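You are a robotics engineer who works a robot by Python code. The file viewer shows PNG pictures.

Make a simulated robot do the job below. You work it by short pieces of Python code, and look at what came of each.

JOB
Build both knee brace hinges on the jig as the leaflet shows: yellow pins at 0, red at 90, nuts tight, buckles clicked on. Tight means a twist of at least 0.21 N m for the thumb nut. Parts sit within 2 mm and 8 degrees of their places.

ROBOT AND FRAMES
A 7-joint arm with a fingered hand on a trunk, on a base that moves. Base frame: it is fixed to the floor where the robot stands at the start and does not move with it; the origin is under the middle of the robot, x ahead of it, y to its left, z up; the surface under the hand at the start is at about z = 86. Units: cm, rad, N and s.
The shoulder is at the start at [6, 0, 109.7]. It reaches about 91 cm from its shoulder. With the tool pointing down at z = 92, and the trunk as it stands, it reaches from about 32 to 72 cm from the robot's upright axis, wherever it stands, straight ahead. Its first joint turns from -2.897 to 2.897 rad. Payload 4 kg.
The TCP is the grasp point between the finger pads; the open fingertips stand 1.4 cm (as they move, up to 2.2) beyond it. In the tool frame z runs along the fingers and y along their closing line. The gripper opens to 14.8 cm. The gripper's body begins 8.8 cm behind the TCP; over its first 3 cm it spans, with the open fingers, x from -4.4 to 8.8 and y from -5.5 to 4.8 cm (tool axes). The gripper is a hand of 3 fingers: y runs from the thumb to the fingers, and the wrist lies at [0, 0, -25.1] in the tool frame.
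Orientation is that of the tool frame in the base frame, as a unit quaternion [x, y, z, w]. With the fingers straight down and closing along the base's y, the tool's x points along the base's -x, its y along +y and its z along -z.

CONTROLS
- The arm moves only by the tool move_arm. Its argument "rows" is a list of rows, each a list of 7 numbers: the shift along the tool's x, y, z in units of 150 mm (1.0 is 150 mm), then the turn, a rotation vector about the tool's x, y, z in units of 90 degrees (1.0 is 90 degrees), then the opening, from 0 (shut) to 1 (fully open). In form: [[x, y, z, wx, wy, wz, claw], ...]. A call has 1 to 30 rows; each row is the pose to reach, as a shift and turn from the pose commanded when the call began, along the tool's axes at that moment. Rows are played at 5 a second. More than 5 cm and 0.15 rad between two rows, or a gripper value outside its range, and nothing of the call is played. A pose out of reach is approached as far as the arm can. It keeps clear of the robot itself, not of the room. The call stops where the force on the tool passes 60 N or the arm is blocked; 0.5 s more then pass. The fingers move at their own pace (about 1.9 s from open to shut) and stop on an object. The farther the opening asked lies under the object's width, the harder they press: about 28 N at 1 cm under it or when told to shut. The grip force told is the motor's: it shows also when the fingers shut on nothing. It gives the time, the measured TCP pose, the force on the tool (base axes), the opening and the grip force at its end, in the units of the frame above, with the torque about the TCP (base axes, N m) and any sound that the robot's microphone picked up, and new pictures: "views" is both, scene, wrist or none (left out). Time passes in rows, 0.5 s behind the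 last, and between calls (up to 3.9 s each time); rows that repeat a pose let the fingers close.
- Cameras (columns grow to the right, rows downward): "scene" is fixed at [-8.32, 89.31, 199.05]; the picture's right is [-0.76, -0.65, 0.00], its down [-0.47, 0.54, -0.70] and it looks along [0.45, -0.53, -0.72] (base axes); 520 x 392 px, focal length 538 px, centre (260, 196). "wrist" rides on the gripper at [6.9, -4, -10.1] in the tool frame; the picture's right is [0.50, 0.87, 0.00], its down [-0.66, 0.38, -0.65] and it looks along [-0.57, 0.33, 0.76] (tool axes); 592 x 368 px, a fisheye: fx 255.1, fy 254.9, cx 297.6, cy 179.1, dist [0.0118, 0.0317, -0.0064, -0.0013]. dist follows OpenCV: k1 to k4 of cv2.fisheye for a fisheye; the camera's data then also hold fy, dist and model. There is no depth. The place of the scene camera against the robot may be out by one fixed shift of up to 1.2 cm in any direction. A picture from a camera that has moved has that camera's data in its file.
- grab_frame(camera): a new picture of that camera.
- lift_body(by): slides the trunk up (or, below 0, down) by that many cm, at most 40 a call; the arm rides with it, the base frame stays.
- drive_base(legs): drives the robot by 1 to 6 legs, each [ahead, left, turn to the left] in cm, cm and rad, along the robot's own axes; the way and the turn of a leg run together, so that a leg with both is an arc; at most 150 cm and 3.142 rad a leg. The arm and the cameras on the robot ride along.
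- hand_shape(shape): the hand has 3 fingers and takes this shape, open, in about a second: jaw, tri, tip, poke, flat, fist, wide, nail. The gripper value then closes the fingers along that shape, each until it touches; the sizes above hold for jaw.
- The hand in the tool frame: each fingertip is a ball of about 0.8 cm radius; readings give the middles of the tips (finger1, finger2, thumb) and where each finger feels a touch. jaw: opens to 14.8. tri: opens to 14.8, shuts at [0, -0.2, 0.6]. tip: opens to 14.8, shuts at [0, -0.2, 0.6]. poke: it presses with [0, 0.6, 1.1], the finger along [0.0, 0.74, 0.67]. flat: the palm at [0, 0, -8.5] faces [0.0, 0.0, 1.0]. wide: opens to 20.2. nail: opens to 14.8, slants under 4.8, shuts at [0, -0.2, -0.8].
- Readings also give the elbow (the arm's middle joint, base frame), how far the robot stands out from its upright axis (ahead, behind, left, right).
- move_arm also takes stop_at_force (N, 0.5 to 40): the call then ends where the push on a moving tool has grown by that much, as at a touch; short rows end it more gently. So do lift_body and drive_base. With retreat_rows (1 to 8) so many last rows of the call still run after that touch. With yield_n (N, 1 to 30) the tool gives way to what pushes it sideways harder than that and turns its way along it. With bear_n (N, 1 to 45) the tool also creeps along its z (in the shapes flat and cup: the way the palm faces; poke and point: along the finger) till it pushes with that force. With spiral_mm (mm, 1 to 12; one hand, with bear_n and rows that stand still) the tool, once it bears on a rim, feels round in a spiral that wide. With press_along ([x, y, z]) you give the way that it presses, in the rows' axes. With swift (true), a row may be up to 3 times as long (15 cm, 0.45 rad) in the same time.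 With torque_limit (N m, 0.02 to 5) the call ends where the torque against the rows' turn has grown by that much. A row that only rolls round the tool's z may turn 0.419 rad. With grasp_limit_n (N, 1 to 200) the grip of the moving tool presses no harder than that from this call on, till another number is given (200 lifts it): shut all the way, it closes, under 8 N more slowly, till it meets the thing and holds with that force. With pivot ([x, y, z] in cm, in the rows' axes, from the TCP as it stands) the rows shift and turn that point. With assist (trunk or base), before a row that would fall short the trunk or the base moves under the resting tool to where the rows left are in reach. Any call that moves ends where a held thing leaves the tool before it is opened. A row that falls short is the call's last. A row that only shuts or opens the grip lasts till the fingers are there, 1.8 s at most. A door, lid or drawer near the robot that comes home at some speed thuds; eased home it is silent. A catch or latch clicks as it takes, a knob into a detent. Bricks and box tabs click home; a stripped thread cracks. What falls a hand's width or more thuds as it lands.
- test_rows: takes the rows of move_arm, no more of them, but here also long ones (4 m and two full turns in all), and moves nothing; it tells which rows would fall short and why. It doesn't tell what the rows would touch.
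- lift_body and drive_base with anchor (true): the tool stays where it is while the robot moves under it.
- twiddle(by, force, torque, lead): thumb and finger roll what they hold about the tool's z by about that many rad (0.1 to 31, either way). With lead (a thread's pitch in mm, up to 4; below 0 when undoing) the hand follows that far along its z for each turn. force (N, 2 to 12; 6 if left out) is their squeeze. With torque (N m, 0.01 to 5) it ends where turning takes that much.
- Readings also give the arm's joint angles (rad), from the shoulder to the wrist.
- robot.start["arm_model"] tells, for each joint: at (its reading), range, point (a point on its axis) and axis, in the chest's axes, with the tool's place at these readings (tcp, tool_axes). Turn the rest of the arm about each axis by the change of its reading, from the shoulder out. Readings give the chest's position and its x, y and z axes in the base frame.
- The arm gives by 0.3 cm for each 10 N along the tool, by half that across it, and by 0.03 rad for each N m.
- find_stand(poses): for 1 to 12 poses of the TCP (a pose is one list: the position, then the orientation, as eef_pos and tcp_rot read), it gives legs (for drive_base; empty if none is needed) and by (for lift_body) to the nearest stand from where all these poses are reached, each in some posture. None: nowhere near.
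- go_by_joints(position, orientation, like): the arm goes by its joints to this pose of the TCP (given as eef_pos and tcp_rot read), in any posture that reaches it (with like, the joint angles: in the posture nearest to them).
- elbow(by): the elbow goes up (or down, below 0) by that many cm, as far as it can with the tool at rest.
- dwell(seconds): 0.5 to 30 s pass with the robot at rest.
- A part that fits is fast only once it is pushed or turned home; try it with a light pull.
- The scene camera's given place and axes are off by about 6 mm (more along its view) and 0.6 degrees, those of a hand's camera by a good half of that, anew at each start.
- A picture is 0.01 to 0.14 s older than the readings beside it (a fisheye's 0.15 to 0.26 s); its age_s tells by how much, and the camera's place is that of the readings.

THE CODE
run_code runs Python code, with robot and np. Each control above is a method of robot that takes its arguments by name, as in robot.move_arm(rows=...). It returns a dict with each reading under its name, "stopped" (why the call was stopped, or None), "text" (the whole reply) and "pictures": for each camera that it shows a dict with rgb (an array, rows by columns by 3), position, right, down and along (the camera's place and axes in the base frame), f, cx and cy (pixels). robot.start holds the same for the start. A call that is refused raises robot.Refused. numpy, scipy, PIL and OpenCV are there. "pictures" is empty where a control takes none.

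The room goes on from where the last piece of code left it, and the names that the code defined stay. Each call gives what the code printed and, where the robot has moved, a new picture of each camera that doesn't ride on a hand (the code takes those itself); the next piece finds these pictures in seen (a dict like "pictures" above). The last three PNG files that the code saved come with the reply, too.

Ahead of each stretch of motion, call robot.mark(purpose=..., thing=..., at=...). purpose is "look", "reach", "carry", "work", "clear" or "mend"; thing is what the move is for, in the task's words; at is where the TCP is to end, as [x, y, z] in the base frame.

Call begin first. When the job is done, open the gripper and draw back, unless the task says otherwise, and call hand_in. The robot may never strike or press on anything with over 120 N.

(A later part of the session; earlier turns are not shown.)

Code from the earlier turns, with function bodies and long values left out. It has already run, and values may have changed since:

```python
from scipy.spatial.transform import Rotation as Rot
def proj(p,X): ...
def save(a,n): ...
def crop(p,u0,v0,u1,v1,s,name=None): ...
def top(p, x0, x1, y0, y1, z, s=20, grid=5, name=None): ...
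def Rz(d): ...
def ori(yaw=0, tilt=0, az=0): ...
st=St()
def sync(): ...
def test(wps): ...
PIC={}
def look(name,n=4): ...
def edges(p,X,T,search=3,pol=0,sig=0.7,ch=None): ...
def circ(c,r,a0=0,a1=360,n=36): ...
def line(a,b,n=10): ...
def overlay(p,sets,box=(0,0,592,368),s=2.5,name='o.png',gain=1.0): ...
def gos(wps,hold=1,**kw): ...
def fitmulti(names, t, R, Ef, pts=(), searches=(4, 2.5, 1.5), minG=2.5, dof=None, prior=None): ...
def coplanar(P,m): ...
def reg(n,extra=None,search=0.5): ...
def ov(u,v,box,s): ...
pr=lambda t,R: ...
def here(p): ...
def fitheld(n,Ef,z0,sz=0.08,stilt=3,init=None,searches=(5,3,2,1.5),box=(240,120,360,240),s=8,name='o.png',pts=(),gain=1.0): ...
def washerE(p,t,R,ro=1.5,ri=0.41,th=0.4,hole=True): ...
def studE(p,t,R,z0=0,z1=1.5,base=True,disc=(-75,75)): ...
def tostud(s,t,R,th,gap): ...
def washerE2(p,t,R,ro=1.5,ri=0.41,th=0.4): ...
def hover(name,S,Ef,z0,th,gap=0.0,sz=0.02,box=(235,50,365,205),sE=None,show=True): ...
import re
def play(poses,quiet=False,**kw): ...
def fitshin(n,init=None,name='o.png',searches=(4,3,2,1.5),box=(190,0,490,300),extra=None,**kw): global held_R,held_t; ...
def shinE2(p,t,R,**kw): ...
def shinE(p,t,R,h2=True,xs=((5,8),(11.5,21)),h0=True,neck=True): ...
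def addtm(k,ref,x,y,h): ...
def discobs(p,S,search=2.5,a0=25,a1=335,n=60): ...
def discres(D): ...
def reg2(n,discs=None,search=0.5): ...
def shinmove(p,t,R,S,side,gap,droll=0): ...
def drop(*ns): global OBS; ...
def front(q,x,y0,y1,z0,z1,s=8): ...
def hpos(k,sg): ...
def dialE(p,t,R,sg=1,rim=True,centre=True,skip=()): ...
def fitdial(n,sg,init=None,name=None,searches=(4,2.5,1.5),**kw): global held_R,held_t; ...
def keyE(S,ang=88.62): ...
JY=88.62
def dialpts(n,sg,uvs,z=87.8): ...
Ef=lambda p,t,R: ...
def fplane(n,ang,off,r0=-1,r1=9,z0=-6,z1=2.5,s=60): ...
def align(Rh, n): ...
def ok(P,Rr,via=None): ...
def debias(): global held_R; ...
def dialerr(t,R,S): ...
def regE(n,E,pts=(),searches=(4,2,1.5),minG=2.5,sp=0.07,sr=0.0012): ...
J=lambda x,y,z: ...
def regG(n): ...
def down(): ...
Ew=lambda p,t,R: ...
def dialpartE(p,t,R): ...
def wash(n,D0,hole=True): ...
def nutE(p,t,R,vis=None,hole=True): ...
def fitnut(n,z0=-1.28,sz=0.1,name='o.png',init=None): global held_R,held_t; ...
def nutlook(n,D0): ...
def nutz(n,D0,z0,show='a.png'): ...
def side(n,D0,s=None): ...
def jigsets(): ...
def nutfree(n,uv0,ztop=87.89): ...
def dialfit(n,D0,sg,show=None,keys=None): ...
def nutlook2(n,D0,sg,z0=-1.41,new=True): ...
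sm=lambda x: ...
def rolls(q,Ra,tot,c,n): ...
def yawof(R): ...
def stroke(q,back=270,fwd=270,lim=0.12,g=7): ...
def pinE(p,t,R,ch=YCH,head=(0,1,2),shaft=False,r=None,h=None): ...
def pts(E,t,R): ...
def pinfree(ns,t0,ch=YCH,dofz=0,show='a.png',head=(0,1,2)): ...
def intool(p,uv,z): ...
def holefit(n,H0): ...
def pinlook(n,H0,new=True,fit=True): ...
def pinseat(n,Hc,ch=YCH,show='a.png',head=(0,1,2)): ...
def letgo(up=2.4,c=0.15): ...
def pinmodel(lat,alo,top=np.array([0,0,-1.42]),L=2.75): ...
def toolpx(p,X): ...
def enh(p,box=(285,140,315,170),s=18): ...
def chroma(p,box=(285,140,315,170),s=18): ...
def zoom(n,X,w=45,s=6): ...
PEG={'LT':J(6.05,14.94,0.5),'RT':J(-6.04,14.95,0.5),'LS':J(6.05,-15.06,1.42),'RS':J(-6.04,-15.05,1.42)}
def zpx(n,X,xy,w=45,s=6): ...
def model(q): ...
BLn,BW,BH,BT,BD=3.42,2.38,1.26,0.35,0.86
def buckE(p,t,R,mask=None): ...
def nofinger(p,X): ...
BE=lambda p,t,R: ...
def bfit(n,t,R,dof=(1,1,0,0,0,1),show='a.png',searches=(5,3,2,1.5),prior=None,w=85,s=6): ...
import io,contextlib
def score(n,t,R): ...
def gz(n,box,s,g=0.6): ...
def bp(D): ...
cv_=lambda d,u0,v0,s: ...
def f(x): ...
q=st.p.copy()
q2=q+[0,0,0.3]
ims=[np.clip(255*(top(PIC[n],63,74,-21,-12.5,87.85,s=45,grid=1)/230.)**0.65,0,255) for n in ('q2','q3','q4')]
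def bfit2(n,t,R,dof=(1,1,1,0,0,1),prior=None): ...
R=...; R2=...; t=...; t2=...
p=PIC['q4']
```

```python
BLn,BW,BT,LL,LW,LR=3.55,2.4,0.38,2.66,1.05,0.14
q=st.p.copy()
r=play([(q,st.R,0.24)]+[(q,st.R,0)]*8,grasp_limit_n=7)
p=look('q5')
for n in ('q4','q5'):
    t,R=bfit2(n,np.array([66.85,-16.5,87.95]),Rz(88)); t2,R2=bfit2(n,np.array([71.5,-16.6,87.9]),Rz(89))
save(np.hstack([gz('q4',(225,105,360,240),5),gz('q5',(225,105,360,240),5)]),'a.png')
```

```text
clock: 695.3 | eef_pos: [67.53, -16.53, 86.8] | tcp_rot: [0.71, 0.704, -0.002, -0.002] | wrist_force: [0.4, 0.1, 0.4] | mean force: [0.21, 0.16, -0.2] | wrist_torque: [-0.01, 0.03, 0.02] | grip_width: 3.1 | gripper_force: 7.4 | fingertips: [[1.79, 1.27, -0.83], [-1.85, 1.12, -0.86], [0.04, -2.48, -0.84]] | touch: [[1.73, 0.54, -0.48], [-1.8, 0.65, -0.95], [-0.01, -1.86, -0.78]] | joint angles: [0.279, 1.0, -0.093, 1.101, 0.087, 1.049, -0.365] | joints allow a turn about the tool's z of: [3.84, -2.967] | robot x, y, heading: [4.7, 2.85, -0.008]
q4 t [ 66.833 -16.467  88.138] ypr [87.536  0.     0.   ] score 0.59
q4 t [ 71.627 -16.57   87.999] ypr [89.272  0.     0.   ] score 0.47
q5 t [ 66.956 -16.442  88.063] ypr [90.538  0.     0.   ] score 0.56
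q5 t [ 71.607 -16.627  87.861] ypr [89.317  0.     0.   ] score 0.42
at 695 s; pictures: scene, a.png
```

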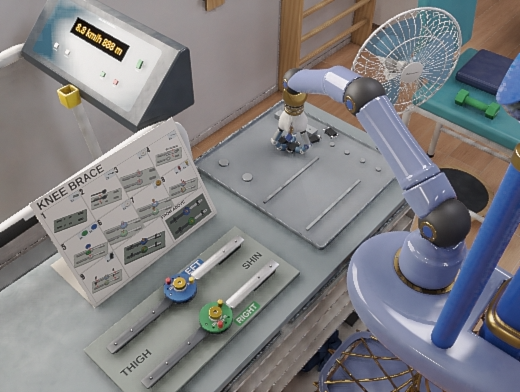

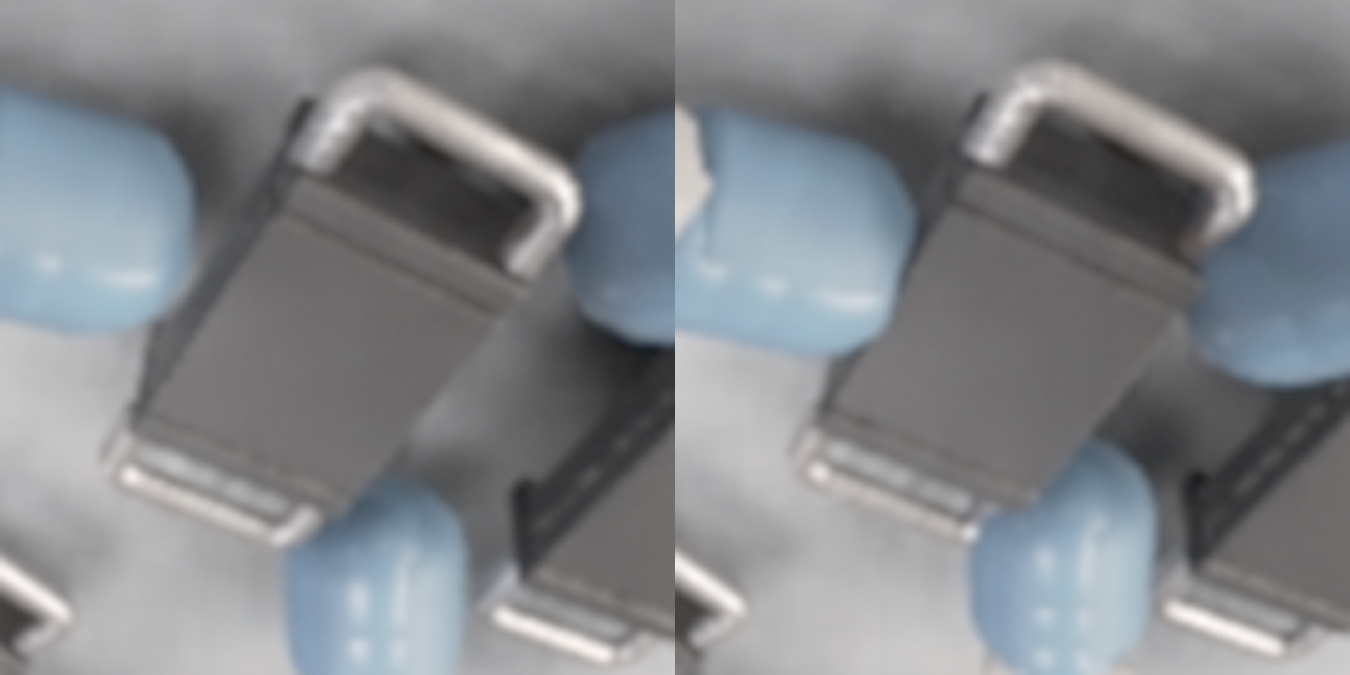

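```python
ZT=87.89
t,R=bfit2('q5',np.array([66.96,-16.55,ZT]),Rz(90.5),dof=(1,1,0,0,0,1)); p=PIC['q5']
held_t=p['R'].T@(t-p['P']); held_R=p['R'].T@R; print(held_t)
robot.mark(purpose='carry',thing='first buckle',at=[float(x) for x in PEG['LS']])
a=st.p.copy()
r=gos([(a+[0,0,1.6],None,None,0.7),(a+[-0.3,0.5,4],None,None,1.5)],hold=0,stop_at_force=6)
p=look('q6'); t,R=p['P']+p['R']@held_t,p['R']@held_R
save(np.hstack([overlay(PIC[n],[pts(BE(PIC[n],PIC[n]['P']+PIC[n]['R']@held_t,PIC[n]['R']@held_R),PIC[n]['P']+PIC[n]['R']@held_t,PIC[n]['R']@held_R)],(230,105,355,230),6,None,gain=1.3) for n in ('q5','q6')]),'a.png')
```

```text
q5 t [ 66.924 -16.562  87.89 ] ypr [88.878  0.     0.   ] score 0.63
[ 0.005 -0.555 -1.079]
clock: 697.4 | eef_pos: [67.21, -16.01, 90.66] | tcp_rot: [0.71, 0.704, -0.002, -0.002] | wrist_force: [0.9, -0.1, -0.3] | wrist_torque: [-0.04, 0.0, -0.04] | grip_width: 3.06 | gripper_force: 6.8 | fingertips: [[1.76, 1.16, -0.86], [-1.76, 1.07, -0.9], [0.04, -2.48, -0.84]] | touch: [[1.73, 0.49, -0.51], [-1.8, 0.61, -0.9], [0.01, -1.81, -0.8]] | joint angles: [0.271, 0.929, -0.096, 1.114, 0.082, 1.108, -0.356] | joints allow a turn about the tool's z of: [3.665, -2.967] | robot x, y, heading: [4.7, 2.85, -0.008]
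at 697 s; pictures: scene, a.png
```

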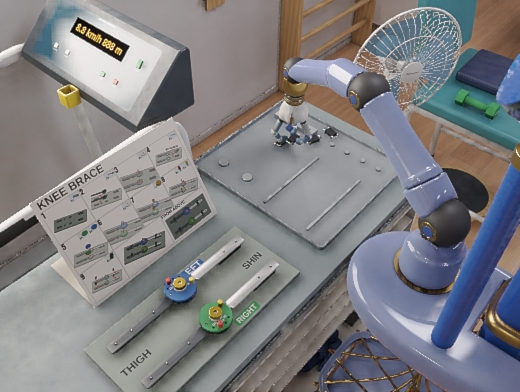

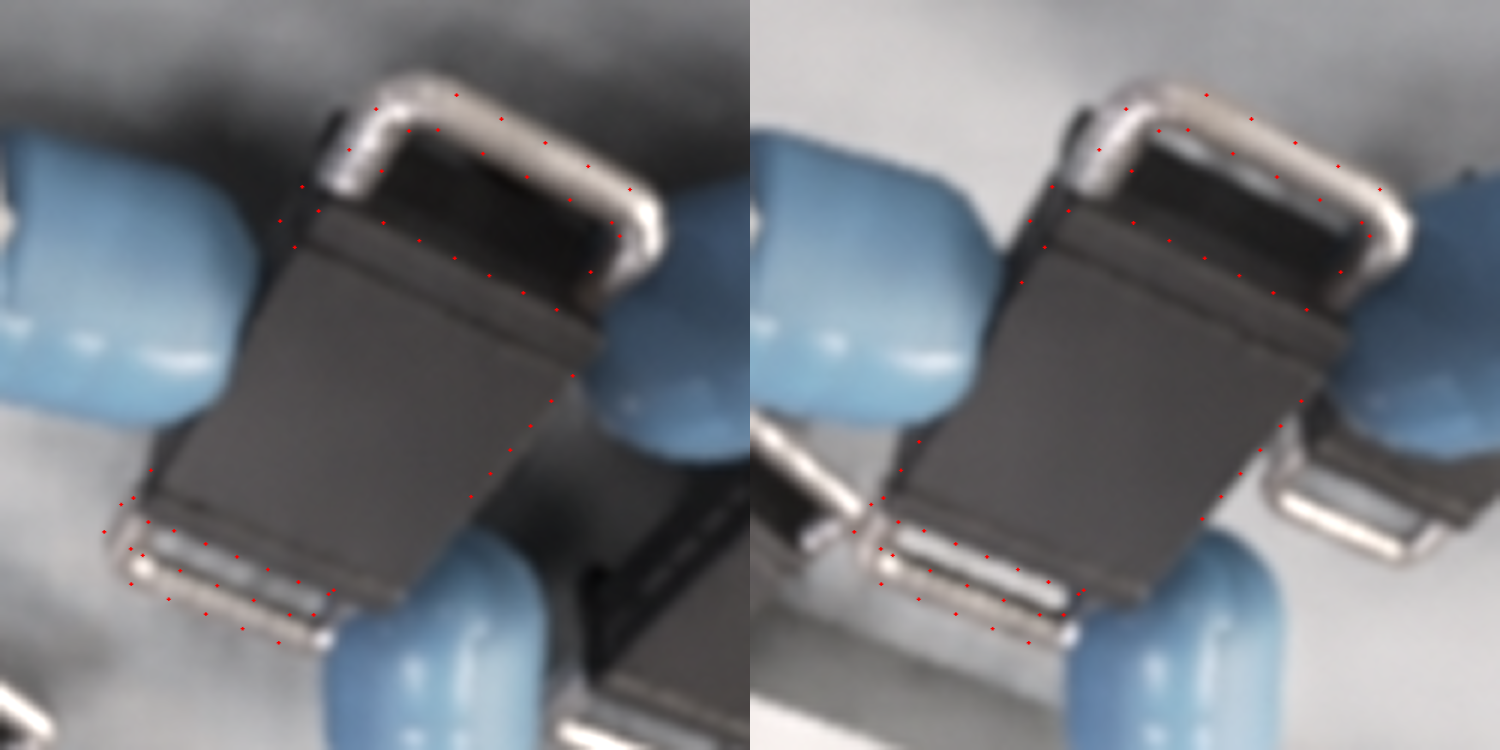

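```python
def bpose(key,h,yawB):
    Rp=Rz(yawB); Rh=Rp@held_R.T; return PEG[key]+[0,0,BD+h]-Rh@held_t,Rh
BD=0.87
yS=JY-90   # buckle X along +x  (thumb toward +y)
tg,Rh=bpose('LS',5.5,yS); print(tg,yawof(Rh))
w1=[(st.p+[-2,4,3.5],ori(-100),None,3),(np.array([55.5,20,96.8]),Rh,None,4),(tg,Rh,None,2.5)]
test(w1+[bpose('LS',0,yS)+(None,)])
r=gos(w1,hold=1)
p=look('q7'); reg('q7')
def barsets(key):
    sx=6.05 if key[0]=='L' else -6.04; z=0.5 if key[1]=='T' else 1.42; y0=14.95 if key[1]=='T' else -15.05
    return [np.array([J(sx+s*1.25,y0+y,z) for s in(1,-1) for y in np.arange(-8,8,0.5)]),circ(PEG[key],0.3,n=10)[0]]
overlay(p,barsets('LS'),(0,0,592,368),2.2,'a.png')
```

```text
[53.165 29.586 95.628] 179.25366103275374
20 every row is in reach
fingertips at the last pose, as now bent (base frame): [[55.0, 28.4, 91.0], [51.4, 28.5, 91.0], [53.2, 32.0, 90.9]]
clock: 701.4 | eef_pos: [53.16, 29.72, 95.52] | tcp_rot: [1.0, -0.005, -0.001, -0.002] | wrist_force: [-0.5, 1.0, 0.5] | wrist_torque: [-0.04, -0.06, -0.01] | grip_width: 3.05 | gripper_force: 7.0 | fingertips: [[1.76, 1.16, -0.86], [-1.76, 1.07, -0.9], [0.04, -2.48, -0.84]] | touch: [[1.68, 0.47, -0.51], [-1.8, 0.55, -0.96], [0.05, -1.91, -0.95]] | joint angles: [-0.85, 0.62, -0.407, 1.588, 0.284, 0.991, 1.934] | joints allow a turn about the tool's z of: [1.571, -5.934] | robot x, y, heading: [4.7, 2.85, -0.008]
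reg q7 0 [-0.015 -0.103  0.088] [-0.159  0.104 -0.203] sd [0.021 0.019 0.056] med 0.31 cmd-act [-0.015 -0.01   0.082]
{'jm3': 0.18, 'jm4': 0.32, 'js0': 0.2}
at 701 s; pictures: scene, a.png
```

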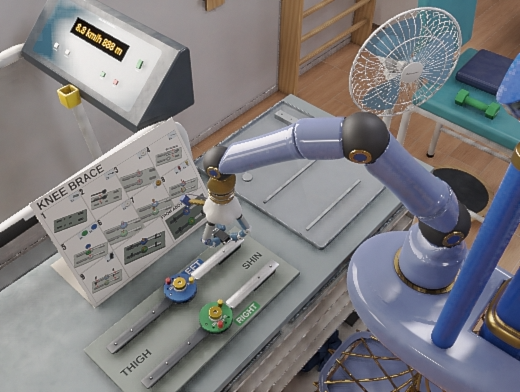

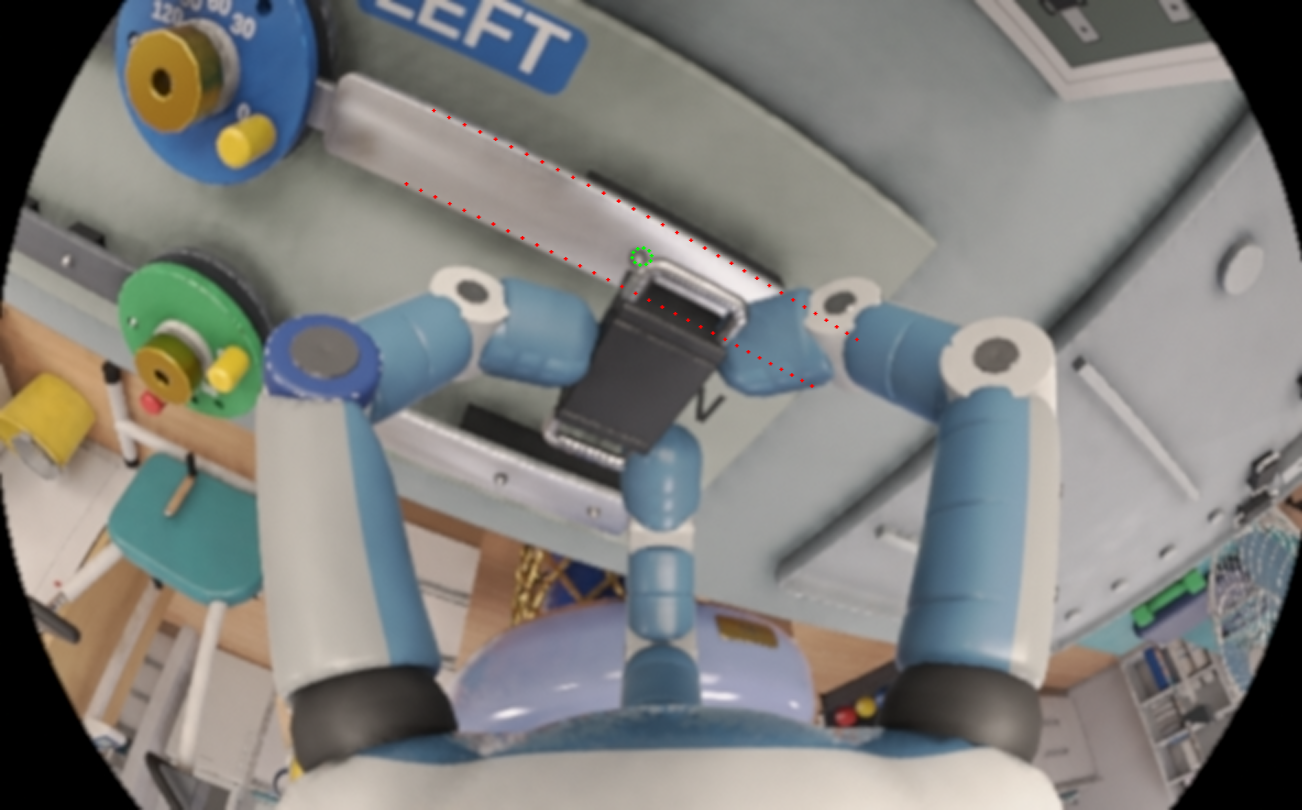

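```python
def pegsets(B): return np.vstack([circ(B,0.3,n=12)[0],circ(B+[0,0,0.22],0.3,n=12)[0],B+[0,0,0.5]])
p=PIC['q7']; t,R=p['P']+p['R']@held_t,p['R']@held_R
overlay(p,[barsets('LS')[0],pegsets(PEG['LS'])],(255,80,335,150),13,'a.png',gain=1.1)
for n in ('q6','q7'):
    p=PIC[n]; t,R=p['P']+p['R']@held_t,p['R']@held_R
    t,R=bfit2(n,t,R,dof=(1,1,1,1,1,1),prior=lambda t,R:[((p['R'].T@(t-p['P']))[2]+1.08)/0.02,R[0,2]/0.05,R[1,2]/0.05]); print(p['R'].T@(t-p['P']),np.degrees((p['R'].T@R)[:2,2]),np.degrees(np.arcsin((p['R'].T@R)[1,0])))
overlay(p,[pts(BE(p,t,R),t,R)],(230,105,355,230),8,'b.png',gain=1.3)
```

```text
q6 t [ 66.501 -15.912  92.033] ypr [88.445 -2.258  1.328] score 0.51
[ 0.159 -0.652 -1.333] [-2.349  0.953] 1.0349024283572896
q7 t [53.21  30.12  96.637] ypr [-0.843  0.111  0.583] score 0.44
[ 0.022 -0.53  -1.089] [-0.025  0.296] 0.30097050965401234
at 701 s; pictures: a.png, b.png
```

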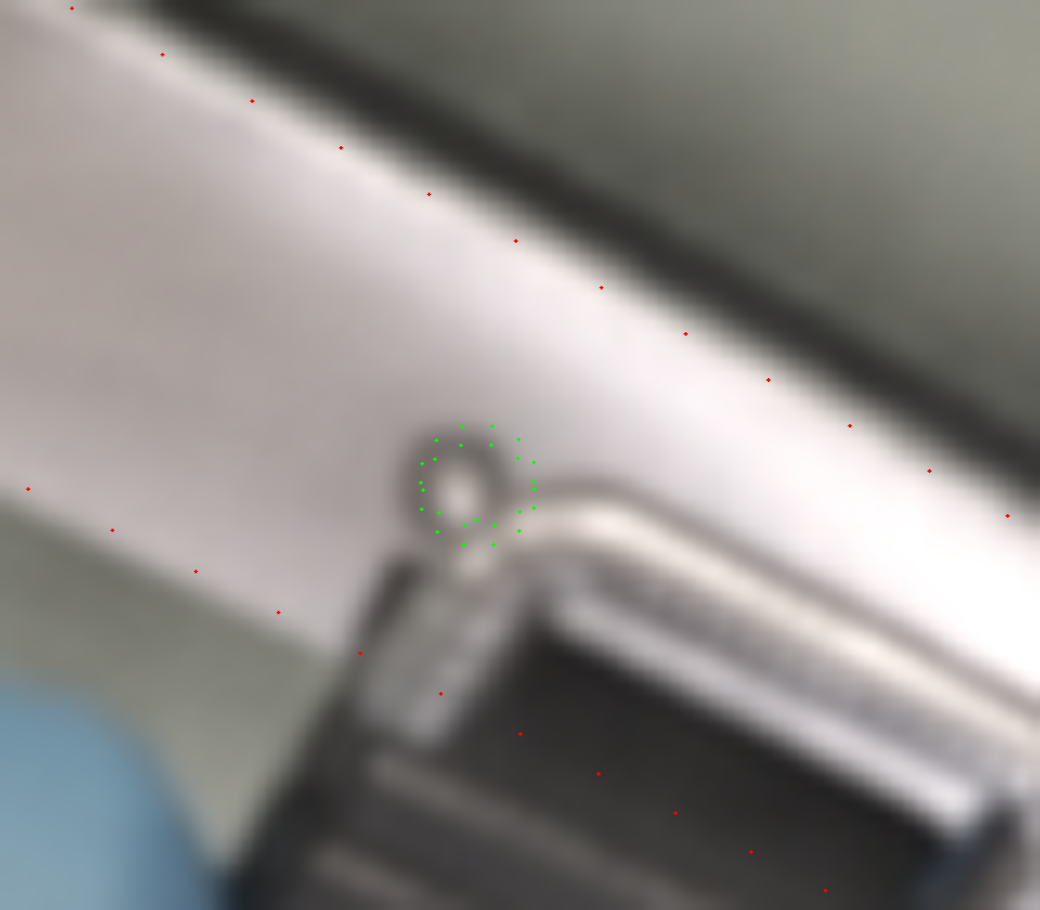

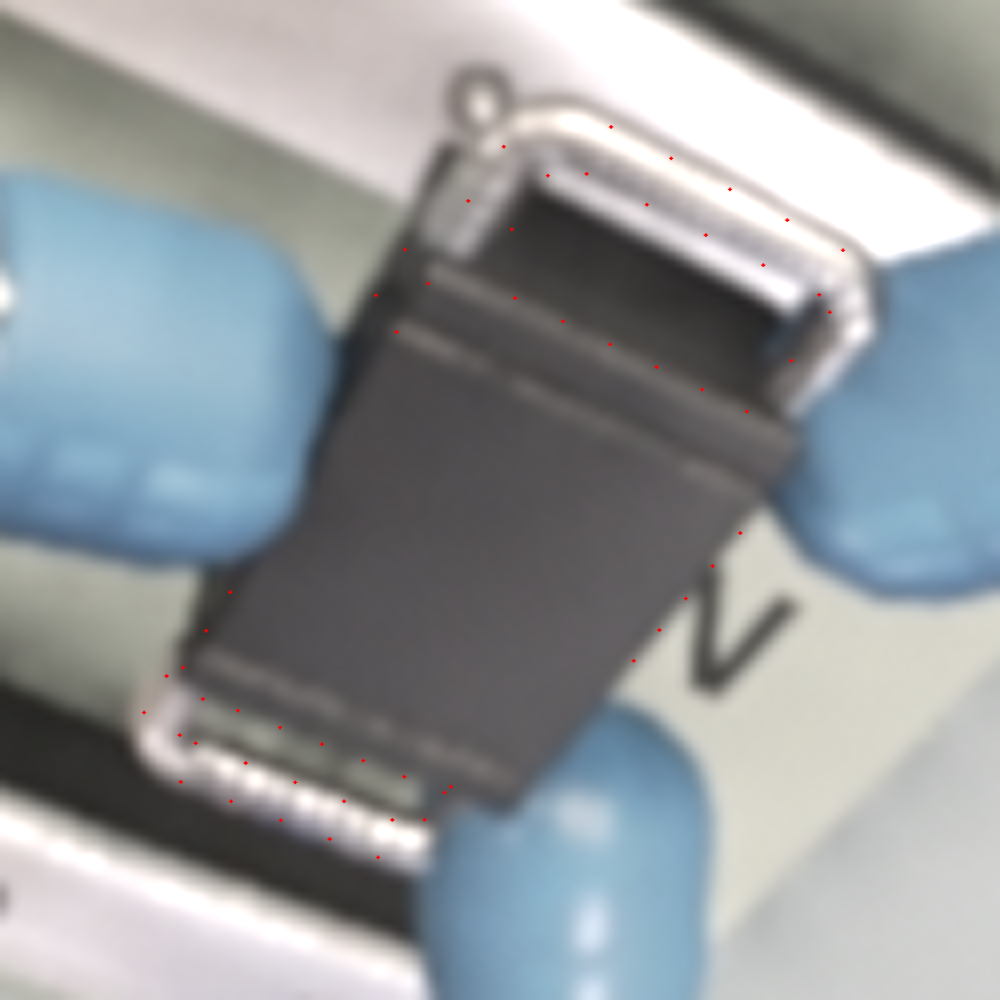

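```python
held_t=np.array([0.015,-0.54,-1.085]); LR,LL=0.18,2.69
PEG['LS']=PEG['LS']+[-0.05,0.08,0]
p=PIC['q7']; off=st.p-p['P']; tg,Rh=bpose('LS',0.85,yS)
r=gos([(tg+off+[0,0,1.5],Rh,None,1.6),(tg+off,None,None,0.7)],hold=1,stop_at_force=2.5)
def barE(key):
    z=0; th=0.42 if key[1]=='S' else 0.5
    def Ef(p,t,R):
        c=R.T@(p['position']-t); s=np.sign(c[0]); E=[]
        for sx,zz in((s,-th+0.05),(-s,-0.05)):
            e=line(np.array([sx*1.25,-8.0 if key[1]=='T' else -5.0,zz]),np.array([sx*1.25,5.0 if key[1]=='T' else 9.0,zz]),40)
            X=e[0]@R.T+t; ok=nofinger(p,X)&(np.abs(e[0][:,1])>2.2); E.append((e[0][ok],e[1][ok],0,0.4))
        return E
    return Ef
def blook(n,key,new=True,box=(60,0,460,260),s=3):
    if new: look(n); reg(n)
    p=PIC[n]; t,R=p['P']+p['R']@held_t,p['R']@held_R
    tb,Rb_=fitmulti([n],PEG[key],Rz(JY-90),barE(key),searches=(3,2,1.5),dof=(1,0,0,0,0,1))
    d=PEG[key]+[0,0,BD]-t; print('move',d,'bar dx',tb[0]-PEG[key][0],'yaw buckle',Rot.from_matrix(R).as_euler('ZYX',degrees=True),'P',p['P'])
    overlay(p,[pts(BE(p,t,R),t,R),pts(barE(key)(p,tb,Rb_),tb,Rb_)],box,s,'a.png',gain=1.15); return d,tb
blook('q7','LS',new=False); d,tb=blook('q8','LS')
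```

```text
clock: 703.7 | eef_pos: [53.07, 29.75, 91.1] | tcp_rot: [1.0, -0.004, -0.002, -0.002] | wrist_force: [0.0, -0.2, 0.1] | wrist_torque: [-0.02, 0.01, 0.01] | grip_width: 3.05 | gripper_force: 7.1 | fingertips: [[1.76, 1.16, -0.86], [-1.76, 1.07, -0.9], [0.04, -2.48, -0.84]] | touch: [[1.67, 0.43, -0.54], [-1.81, 0.56, -0.96], [0.01, -1.89, -0.9]] | joint angles: [-0.833, 0.688, -0.38, 1.625, 0.316, 0.89, 1.911] | joints allow a turn about the tool's z of: [1.571, -5.934] | robot x, y, heading: [4.7, 2.85, -0.008]
fit t [53.131 30.215 90.341] ypr [-0.998  0.     0.   ] med 1.12
move [-0.075  0.085 -5.423] bar dx 0.0029366750208055237 yaw buckle [-1.175  0.09  -0.055] P [53.18  29.596 95.546]
reg q8 0 [-0.02   0.072  0.043] [-0.037  0.095 -0.358] sd [0.019 0.018 0.038] med 0.5 cmd-act [-0.016 -0.135  0.02 ]
{'jm3': 0.19, 'jm4': 0.44, 'js0': 0.3}
fit t [53.123 30.215 90.341] ypr [-0.784  0.     0.   ] med 0.28
move [-0.003 -0.126 -0.912] bar dx -0.004694492872488354 yaw buckle [-1.16   0.2   -0.046] P [53.106 29.806 91.035]
at 704 s; pictures: scene, a.png
```

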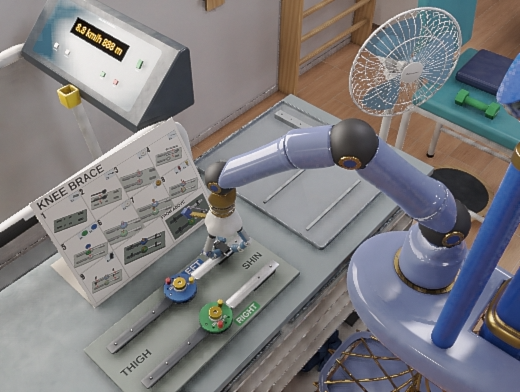

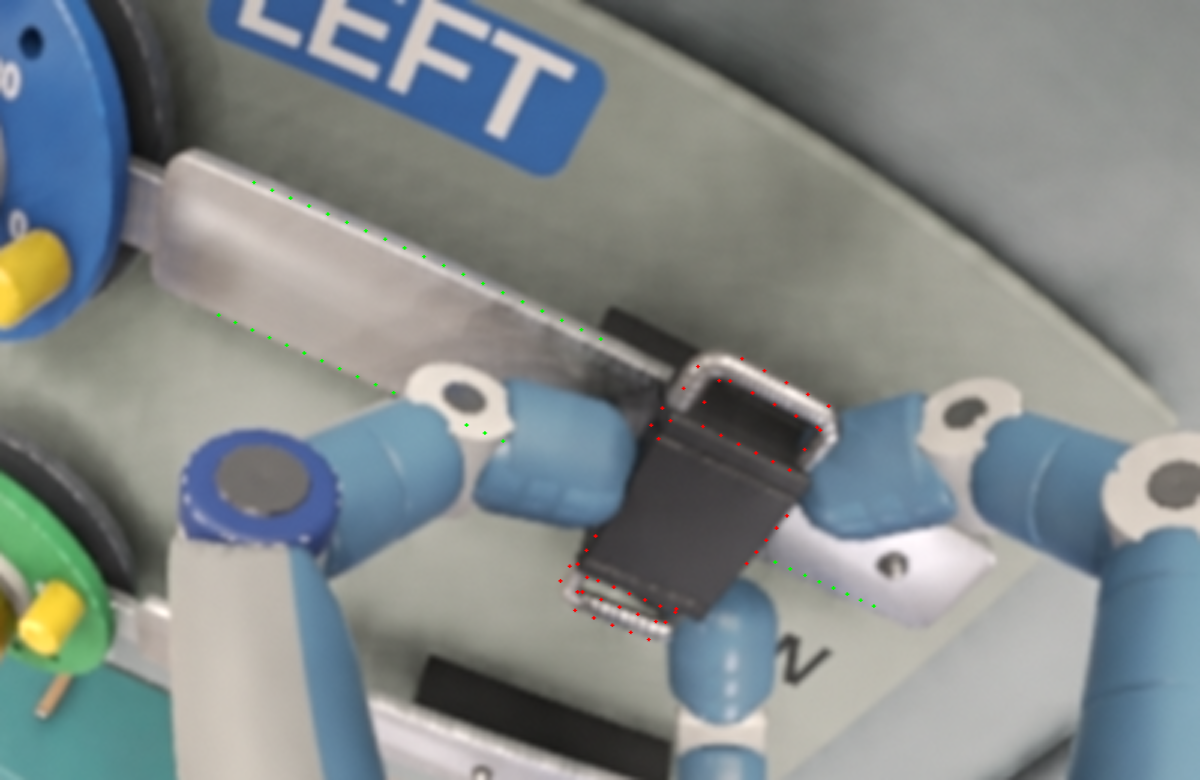

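```python
a=st.p+[0,-0.1,0]
r=play([(a+[0,0,-z],st.R,0) for z in (0.1,0.22,0.34,0.45,0.55,0.65,0.75,0.85,0.95)],stop_at_force=2.5)
d,tb=blook('q9','LS',box=(200,70,400,250),s=5)
```

```text
clock: 706.1 | eef_pos: [53.08, 29.48, 90.5] | tcp_rot: [1.0, -0.005, -0.001, -0.003] | wrist_force: [0.6, -0.8, 1.2] | wrist_torque: [0.02, 0.02, 0.02] | grip_width: 3.06 | gripper_force: 7.4 | fingertips: [[1.76, 1.16, -0.86], [-1.76, 1.07, -0.9], [-0.04, -2.37, -0.97]] | touch: [[1.74, 0.53, -0.65], [-1.86, 0.59, -0.85], [0.0, -1.88, -0.9]] | joint angles: [-0.829, 0.695, -0.375, 1.635, 0.321, 0.873, 1.904] | joints allow a turn about the tool's z of: [1.571, -5.934] | robot x, y, heading: [4.7, 2.85, -0.008] | stopped in row 9: the force on the tool changed by as much as was asked; the commanded pose now lies on the row's line, as far along as the tool got
reg q9 0 [-0.053  0.101  0.028] [ 0.013  0.051 -0.382] sd [0.019 0.019 0.034] med 0.45 cmd-act [ 0.055 -0.065  0.11 ]
{'jm3': 0.25, 'jm4': 0.42, 'js0': 0.3}
fit t [53.014 30.215 90.341] ypr [-1.547  0.     0.   ] med 0.43
move [ 0.071  0.045 -0.268] bar dx -0.11429175515134915 yaw buckle [-1.156  0.106  0.017] P [53.035 29.637 90.39 ]
at 706 s; pictures: scene, a.png
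```

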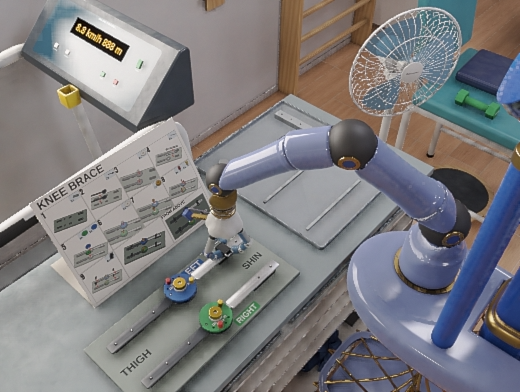

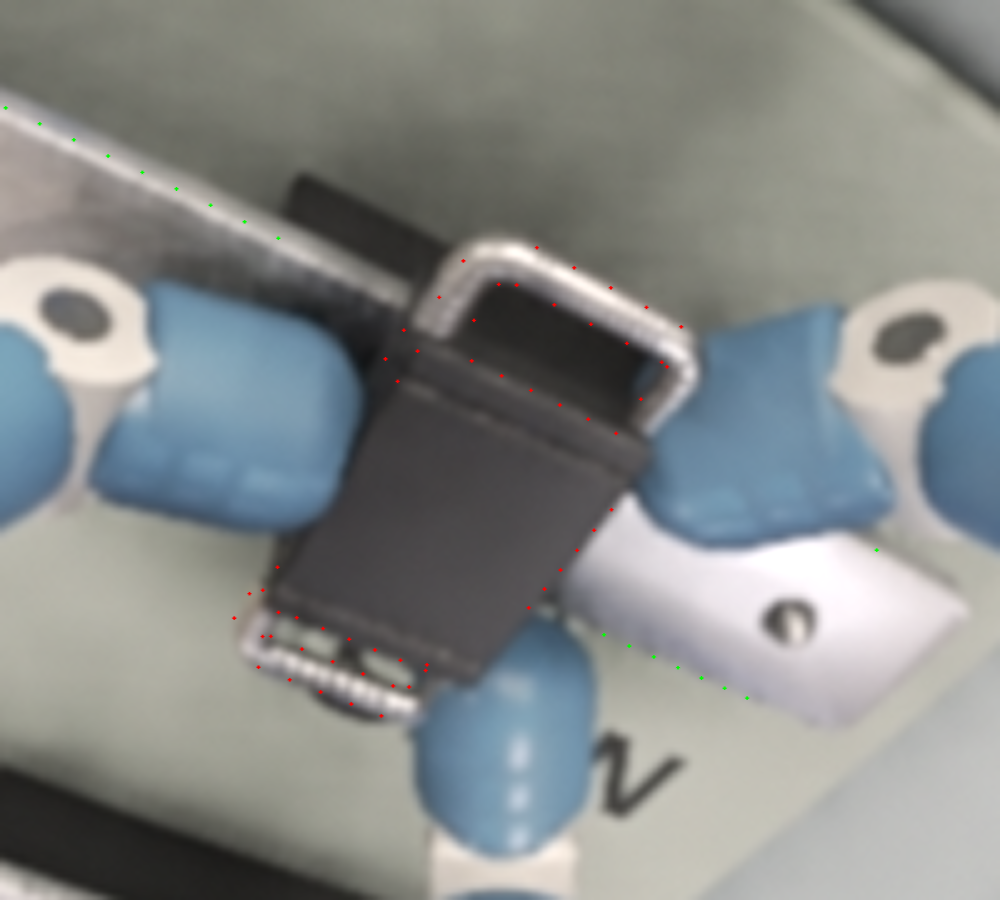

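```python
robot.mark(purpose='work',thing='first buckle',at=[53.1,29.6,90.2])
a=st.p.copy()
r=play([(a,st.R,0)]*6,bear_n=6); print(r['text'].split('\n')[-3:])
d,tb=blook('q10','LS',box=(200,70,400,250),s=5)
```

```text
clock: 707.6 | eef_pos: [52.96, 29.55, 90.32] | tcp_rot: [1.0, -0.006, -0.001, -0.003] | wrist_force: [-0.1, -0.9, 5.2] | mean force: [-0.1, -0.3, 4.0] | wrist_torque: [0.06, 0.07, 0.02] | grip_width: 3.11 | gripper_force: 7.3 | fingertips: [[1.76, 1.16, -0.86], [-1.76, 1.07, -0.9], [-0.04, -2.37, -0.97]] | touch: [[1.76, 0.45, -0.58], [-1.67, 0.61, -0.68], [-0.03, -1.87, -0.9]] | joint angles: [-0.827, 0.698, -0.375, 1.635, 0.323, 0.869, 1.904] | joints allow a turn about the tool's z of: [1.571, -5.934] | robot x, y, heading: [4.7, 2.85, -0.008]
['stands out: [57.9, 33.1, 34.3, 30.1]', 'chest position: [4.68, 2.63, 109.81]', 'chest axes: [[1.0, 0.0007, 0.0003], [-0.0007, 1.0, 0.0001], [-0.0003, -0.0001, 1.0]]']
reg q10 0 [-0.034  0.109  0.022] [ 0.094 -0.017 -0.057] sd [0.015 0.017 0.032] med 0.26 cmd-act [-0.052 -0.107  0.065]
{'jm3': 0.37, 'jm4': 0.28, 'js0': 0.08}
fit t [53.017 30.215 90.341] ypr [-1.622  0.     0.   ] med 0.48
move [ 0.092  0.026 -0.133] bar dx -0.11119448485234784 yaw buckle [-1.254  0.099  0.065] P [53.012 29.657 90.255]
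at 708 s; pictures: scene, a.png
```

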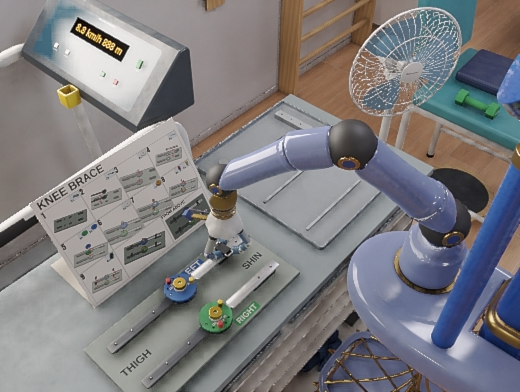

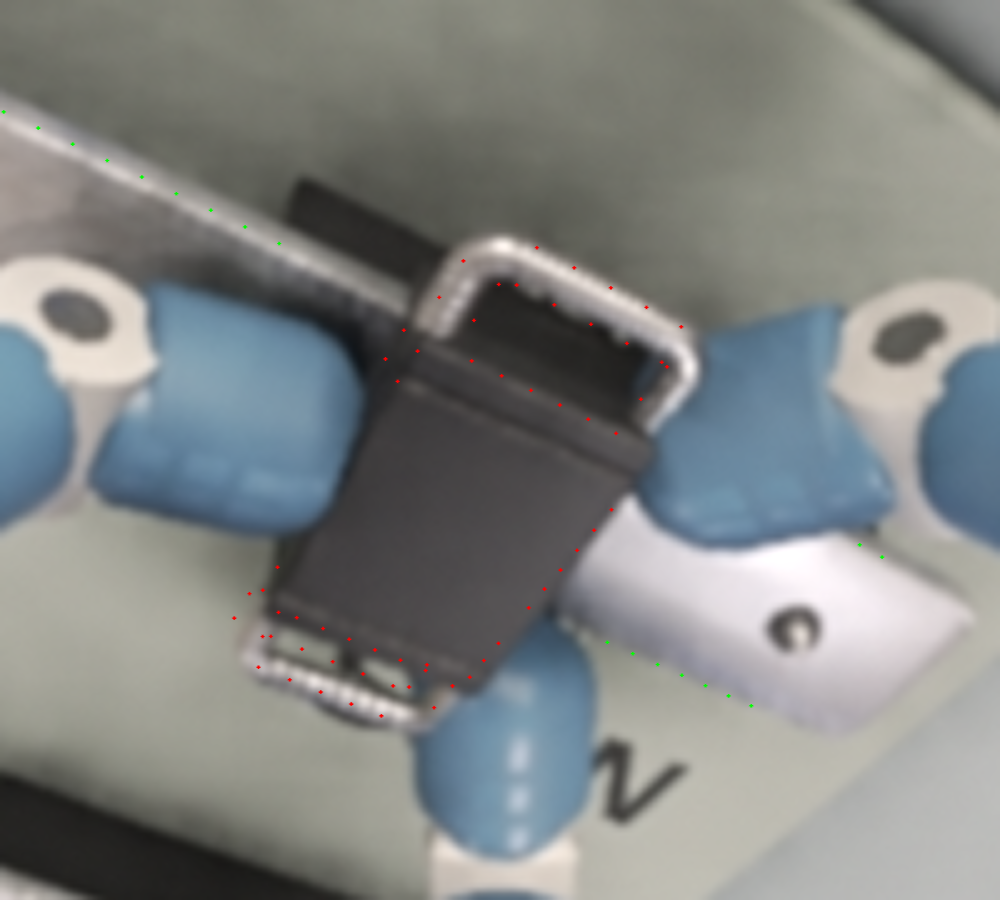

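```python
a=st.p.copy(); sync(); Rh=ori(179.3)
top_=np.array([53.08,30.15,92.3])
ps=[(a+[0,0,0.12],Rh,0.24),(a+[0,0,0.2],Rh,0.27),(a+[0,0,0.25],Rh,0.27),(a+[0,0,0.8],Rh,0.27),(a+[0,0.15,1.5],Rh,0.27),(top_+[0,-0.1,0.2],Rh,0.26),(top_+[0,0,0.4],Rh,0.25)]
r=play(ps)
p=look('q11'); reg('q11')
def bseat(n,key,yawB,h0=0.2,show='a.png'):
    p=PIC[n]; t=PEG[key]+[0,0,BD+h0]
    t,R=bfit2(n,t,Rz(yawB),dof=(1,1,1,1,1,1),prior=lambda t,R:[(t[0]-PEG[key][0])/0.01,R[0,2]/0.1,R[1,2]/0.1])
    print('off seat',t-PEG[key]-[0,0,BD]); uv=proj(p,t).astype(int)
    T=PEG[key]+[0,0,BD]
    if show: overlay(p,[pts(BE(p,t,R),t,R),pts(BE(p,T,Rz(yawB)),T,Rz(yawB))],(uv[0]-65,uv[1]-65,uv[0]+65,uv[1]+65),8,show,gain=1.3)
    return t,R
t,R=bseat('q11','LS',yS)
```

```text
clock: 709.9 | eef_pos: [53.33, 30.22, 92.47] | tcp_rot: [1.0, -0.004, 0.002, -0.001] | wrist_force: [0.2, -0.3, 0.0] | wrist_torque: [0.0, -0.01, 0.03] | grip_width: 3.75 | gripper_force: 0.0 | fingertips: [[2.26, 1.29, -0.86], [-2.34, 1.33, -0.73], [0.05, -2.7, -0.83]] | joint angles: [-0.85, 0.674, -0.391, 1.6, 0.302, 0.925, 1.934] | joints allow a turn about the tool's z of: [1.571, -5.934] | robot x, y, heading: [4.7, 2.85, -0.008]
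reg q11 0 [-0.055 -0.041 -0.035] [-0.044  0.043 -0.751] sd [0.016 0.013 0.03 ] med 0.5 cmd-act [-0.148 -0.057  0.373]
{'jN': 0.14, 'jm3': 0.22, 'jl4': 0.39, 'jm4': 0.34, 'js0': 0.23}
q11 t [53.127 30.268 91.491] ypr [-0.314 -0.547 -0.712] score 0.45
off seat [-0.001  0.053  0.28 ]
at 710 s; pictures: scene, a.png
```

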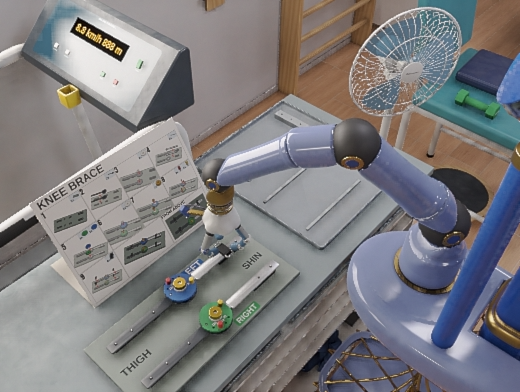

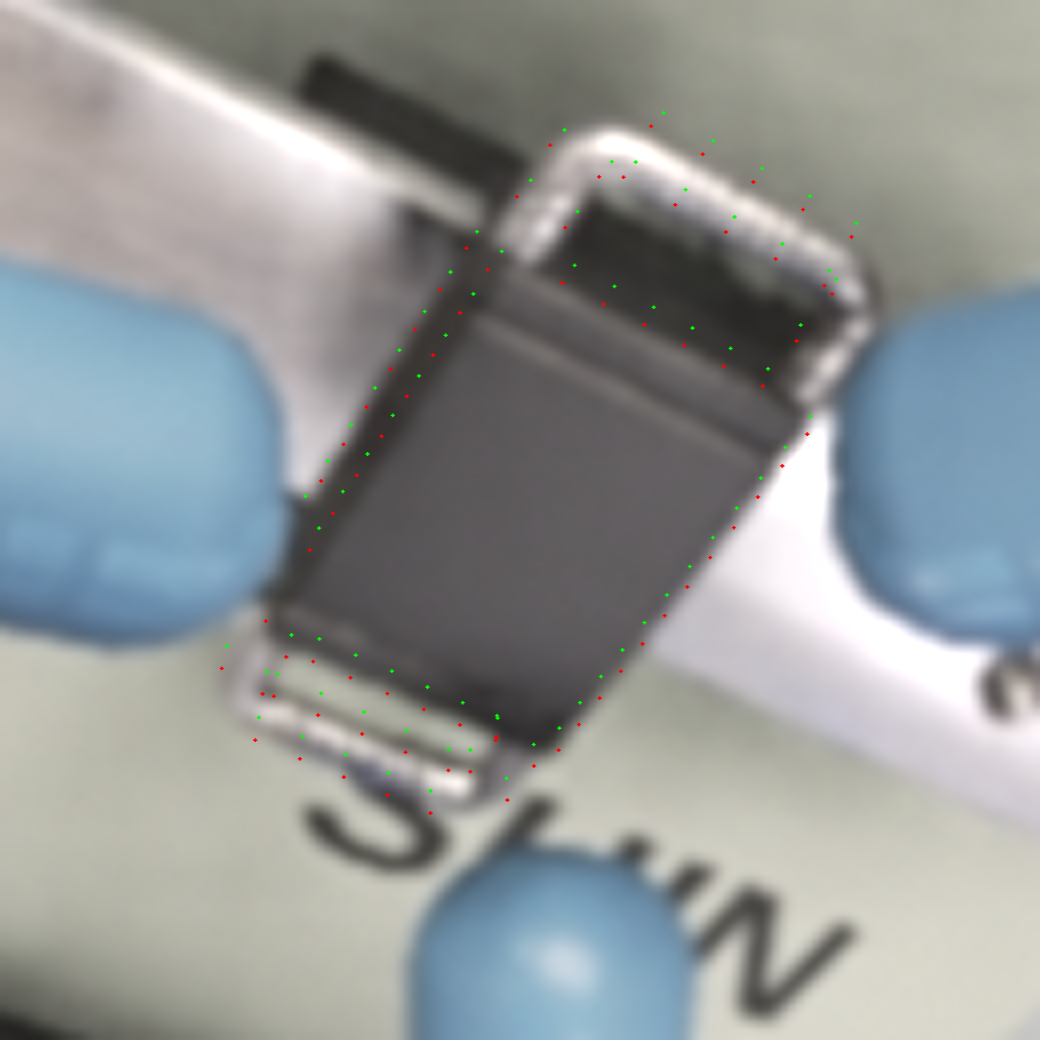

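```python
def snd(r): return [l for l in r['text'].split('\n') if re.search('sound|click|heard|crack|thud',l)]
p=PIC['q11']; off=st.p-p['P']; q=np.array([t[0],t[1]-0.02,92.0])+off*[0.8,0.8,0.6]
ps=[(st.p+(q-st.p)*f,st.R,c) for f,c in((0.3,0.14),(0.7,0.04),(1,0),(1,0))]
r=play(ps,grasp_limit_n=200)
r=play([(q+[0,0,-z],st.R,0) for z in np.arange(0.2,1.65,0.12)],stop_at_force=15); print(snd(r))
p=look('q12'); crop(p,200,70,400,250,5,'a.png')
```

```text
clock: 711.2 | eef_pos: [53.17, 30.2, 91.91] | tcp_rot: [1.0, -0.004, 0.002, -0.001] | wrist_force: [-0.8, -1.0, -0.3] | wrist_torque: [-0.01, -0.01, 0.01] | grip_width: 0.0 | gripper_force: 0.1 | fingertips: [[0.73, 0.34, -0.74], [-0.69, 0.42, -0.67], [0.01, -1.0, -0.83]] | joint angles: [-0.85, 0.679, -0.387, 1.611, 0.305, 0.909, 1.932] | joints allow a turn about the tool's z of: [1.571, -5.934] | robot x, y, heading: [4.7, 2.85, -0.008]
clock: 713.9 | eef_pos: [53.2, 30.13, 91.43] | tcp_rot: [1.0, -0.005, 0.002, -0.001] | wrist_force: [0.1, 1.4, 3.0] | wrist_torque: [-0.01, 0.01, 0.0] | grip_width: 0.0 | gripper_force: 28.3 | fingertips: [[0.55, 0.19, -0.78], [-0.47, 0.24, -0.82], [0.01, -0.66, -0.92]] | joint angles: [-0.845, 0.688, -0.386, 1.613, 0.309, 0.899, 1.929] | joints allow a turn about the tool's z of: [1.571, -5.934] | robot x, y, heading: [4.7, 2.85, -0.008] | heard: snap | stopped in row 11: the force on the tool changed by as much as was asked; the commanded pose now lies on the row's line, as far along as the tool got
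['heard: snap']
at 714 s; pictures: scene, a.png
```

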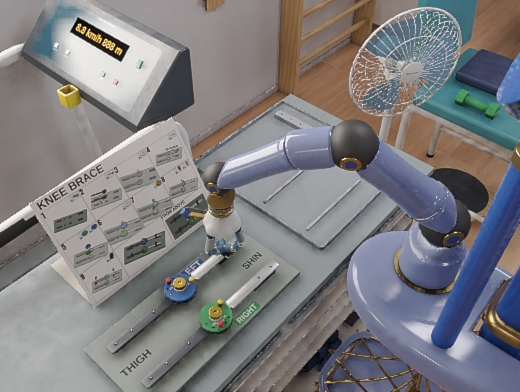

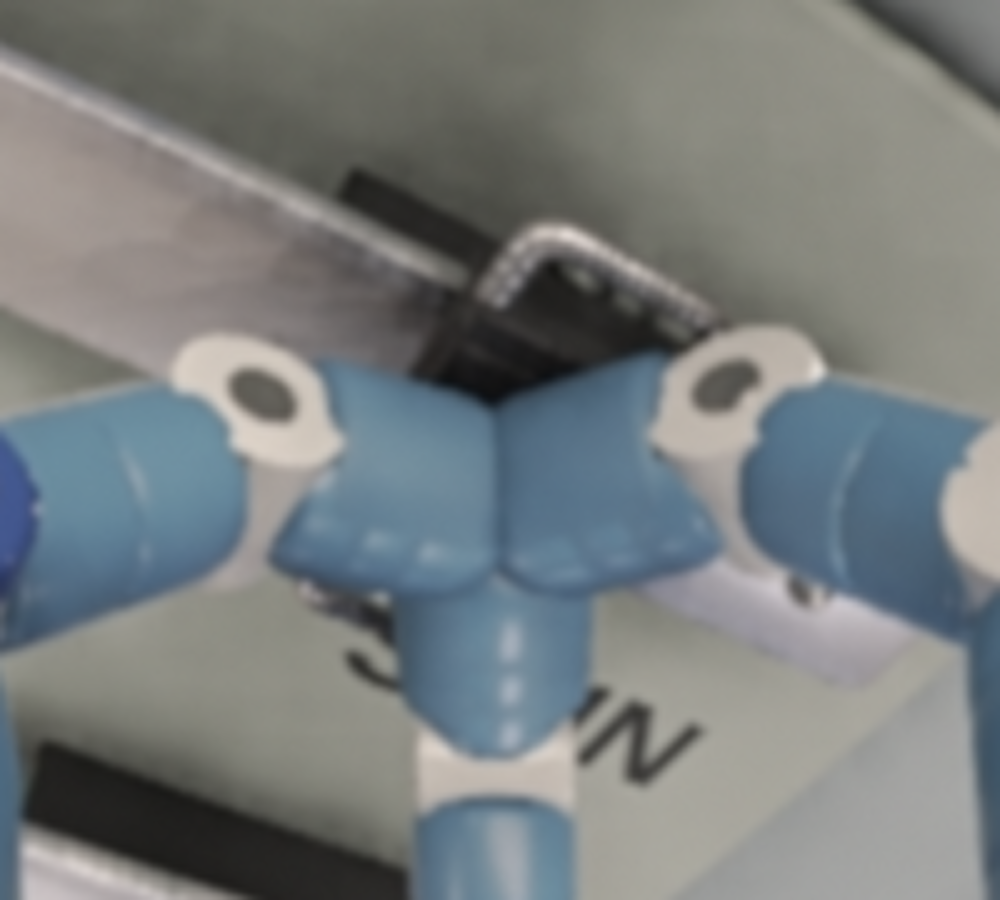

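```python
a=st.p.copy(); Rh=ori(179.3); q=np.array([53.1,29.62,92.3])
r=play([(a+[0,0,0.4],Rh,0),(a+[0,-0.1,0.8],Rh,0.1),(q+[0,0.15,0.1],Rh,0.2),(q,Rh,0.29),(q,Rh,0.29)])
p=look('q13'); reg('q13'); t,R=bseat('q13','LS',yS,0.1)
```

```text
clock: 715.3 | eef_pos: [53.25, 29.6, 92.3] | tcp_rot: [1.0, -0.005, 0.002, -0.001] | wrist_force: [-0.5, 0.8, 0.2] | wrist_torque: [-0.01, -0.01, 0.0] | grip_width: 4.63 | gripper_force: 0.1 | fingertips: [[2.48, 1.4, -0.73], [-2.56, 1.34, -0.72], [0.01, -3.03, -0.86]] | joint angles: [-0.841, 0.668, -0.391, 1.62, 0.302, 0.911, 1.923] | joints allow a turn about the tool's z of: [1.571, -5.934] | robot x, y, heading: [4.7, 2.85, -0.008]
reg q13 0 [-0.099  0.079  0.053] [ 0.01   0.101 -0.272] sd [0.019 0.019 0.041] med 0.56 cmd-act [-0.057 -0.076  0.061]
{'jm3': 0.22, 'jm4': 0.35, 'js0': 0.25}
q13 t [52.85  30.029 90.911] ypr [-1.744  2.069  0.846] score 0.39
off seat [-0.278 -0.186 -0.3  ]
at 715 s; pictures: scene, a.png
```

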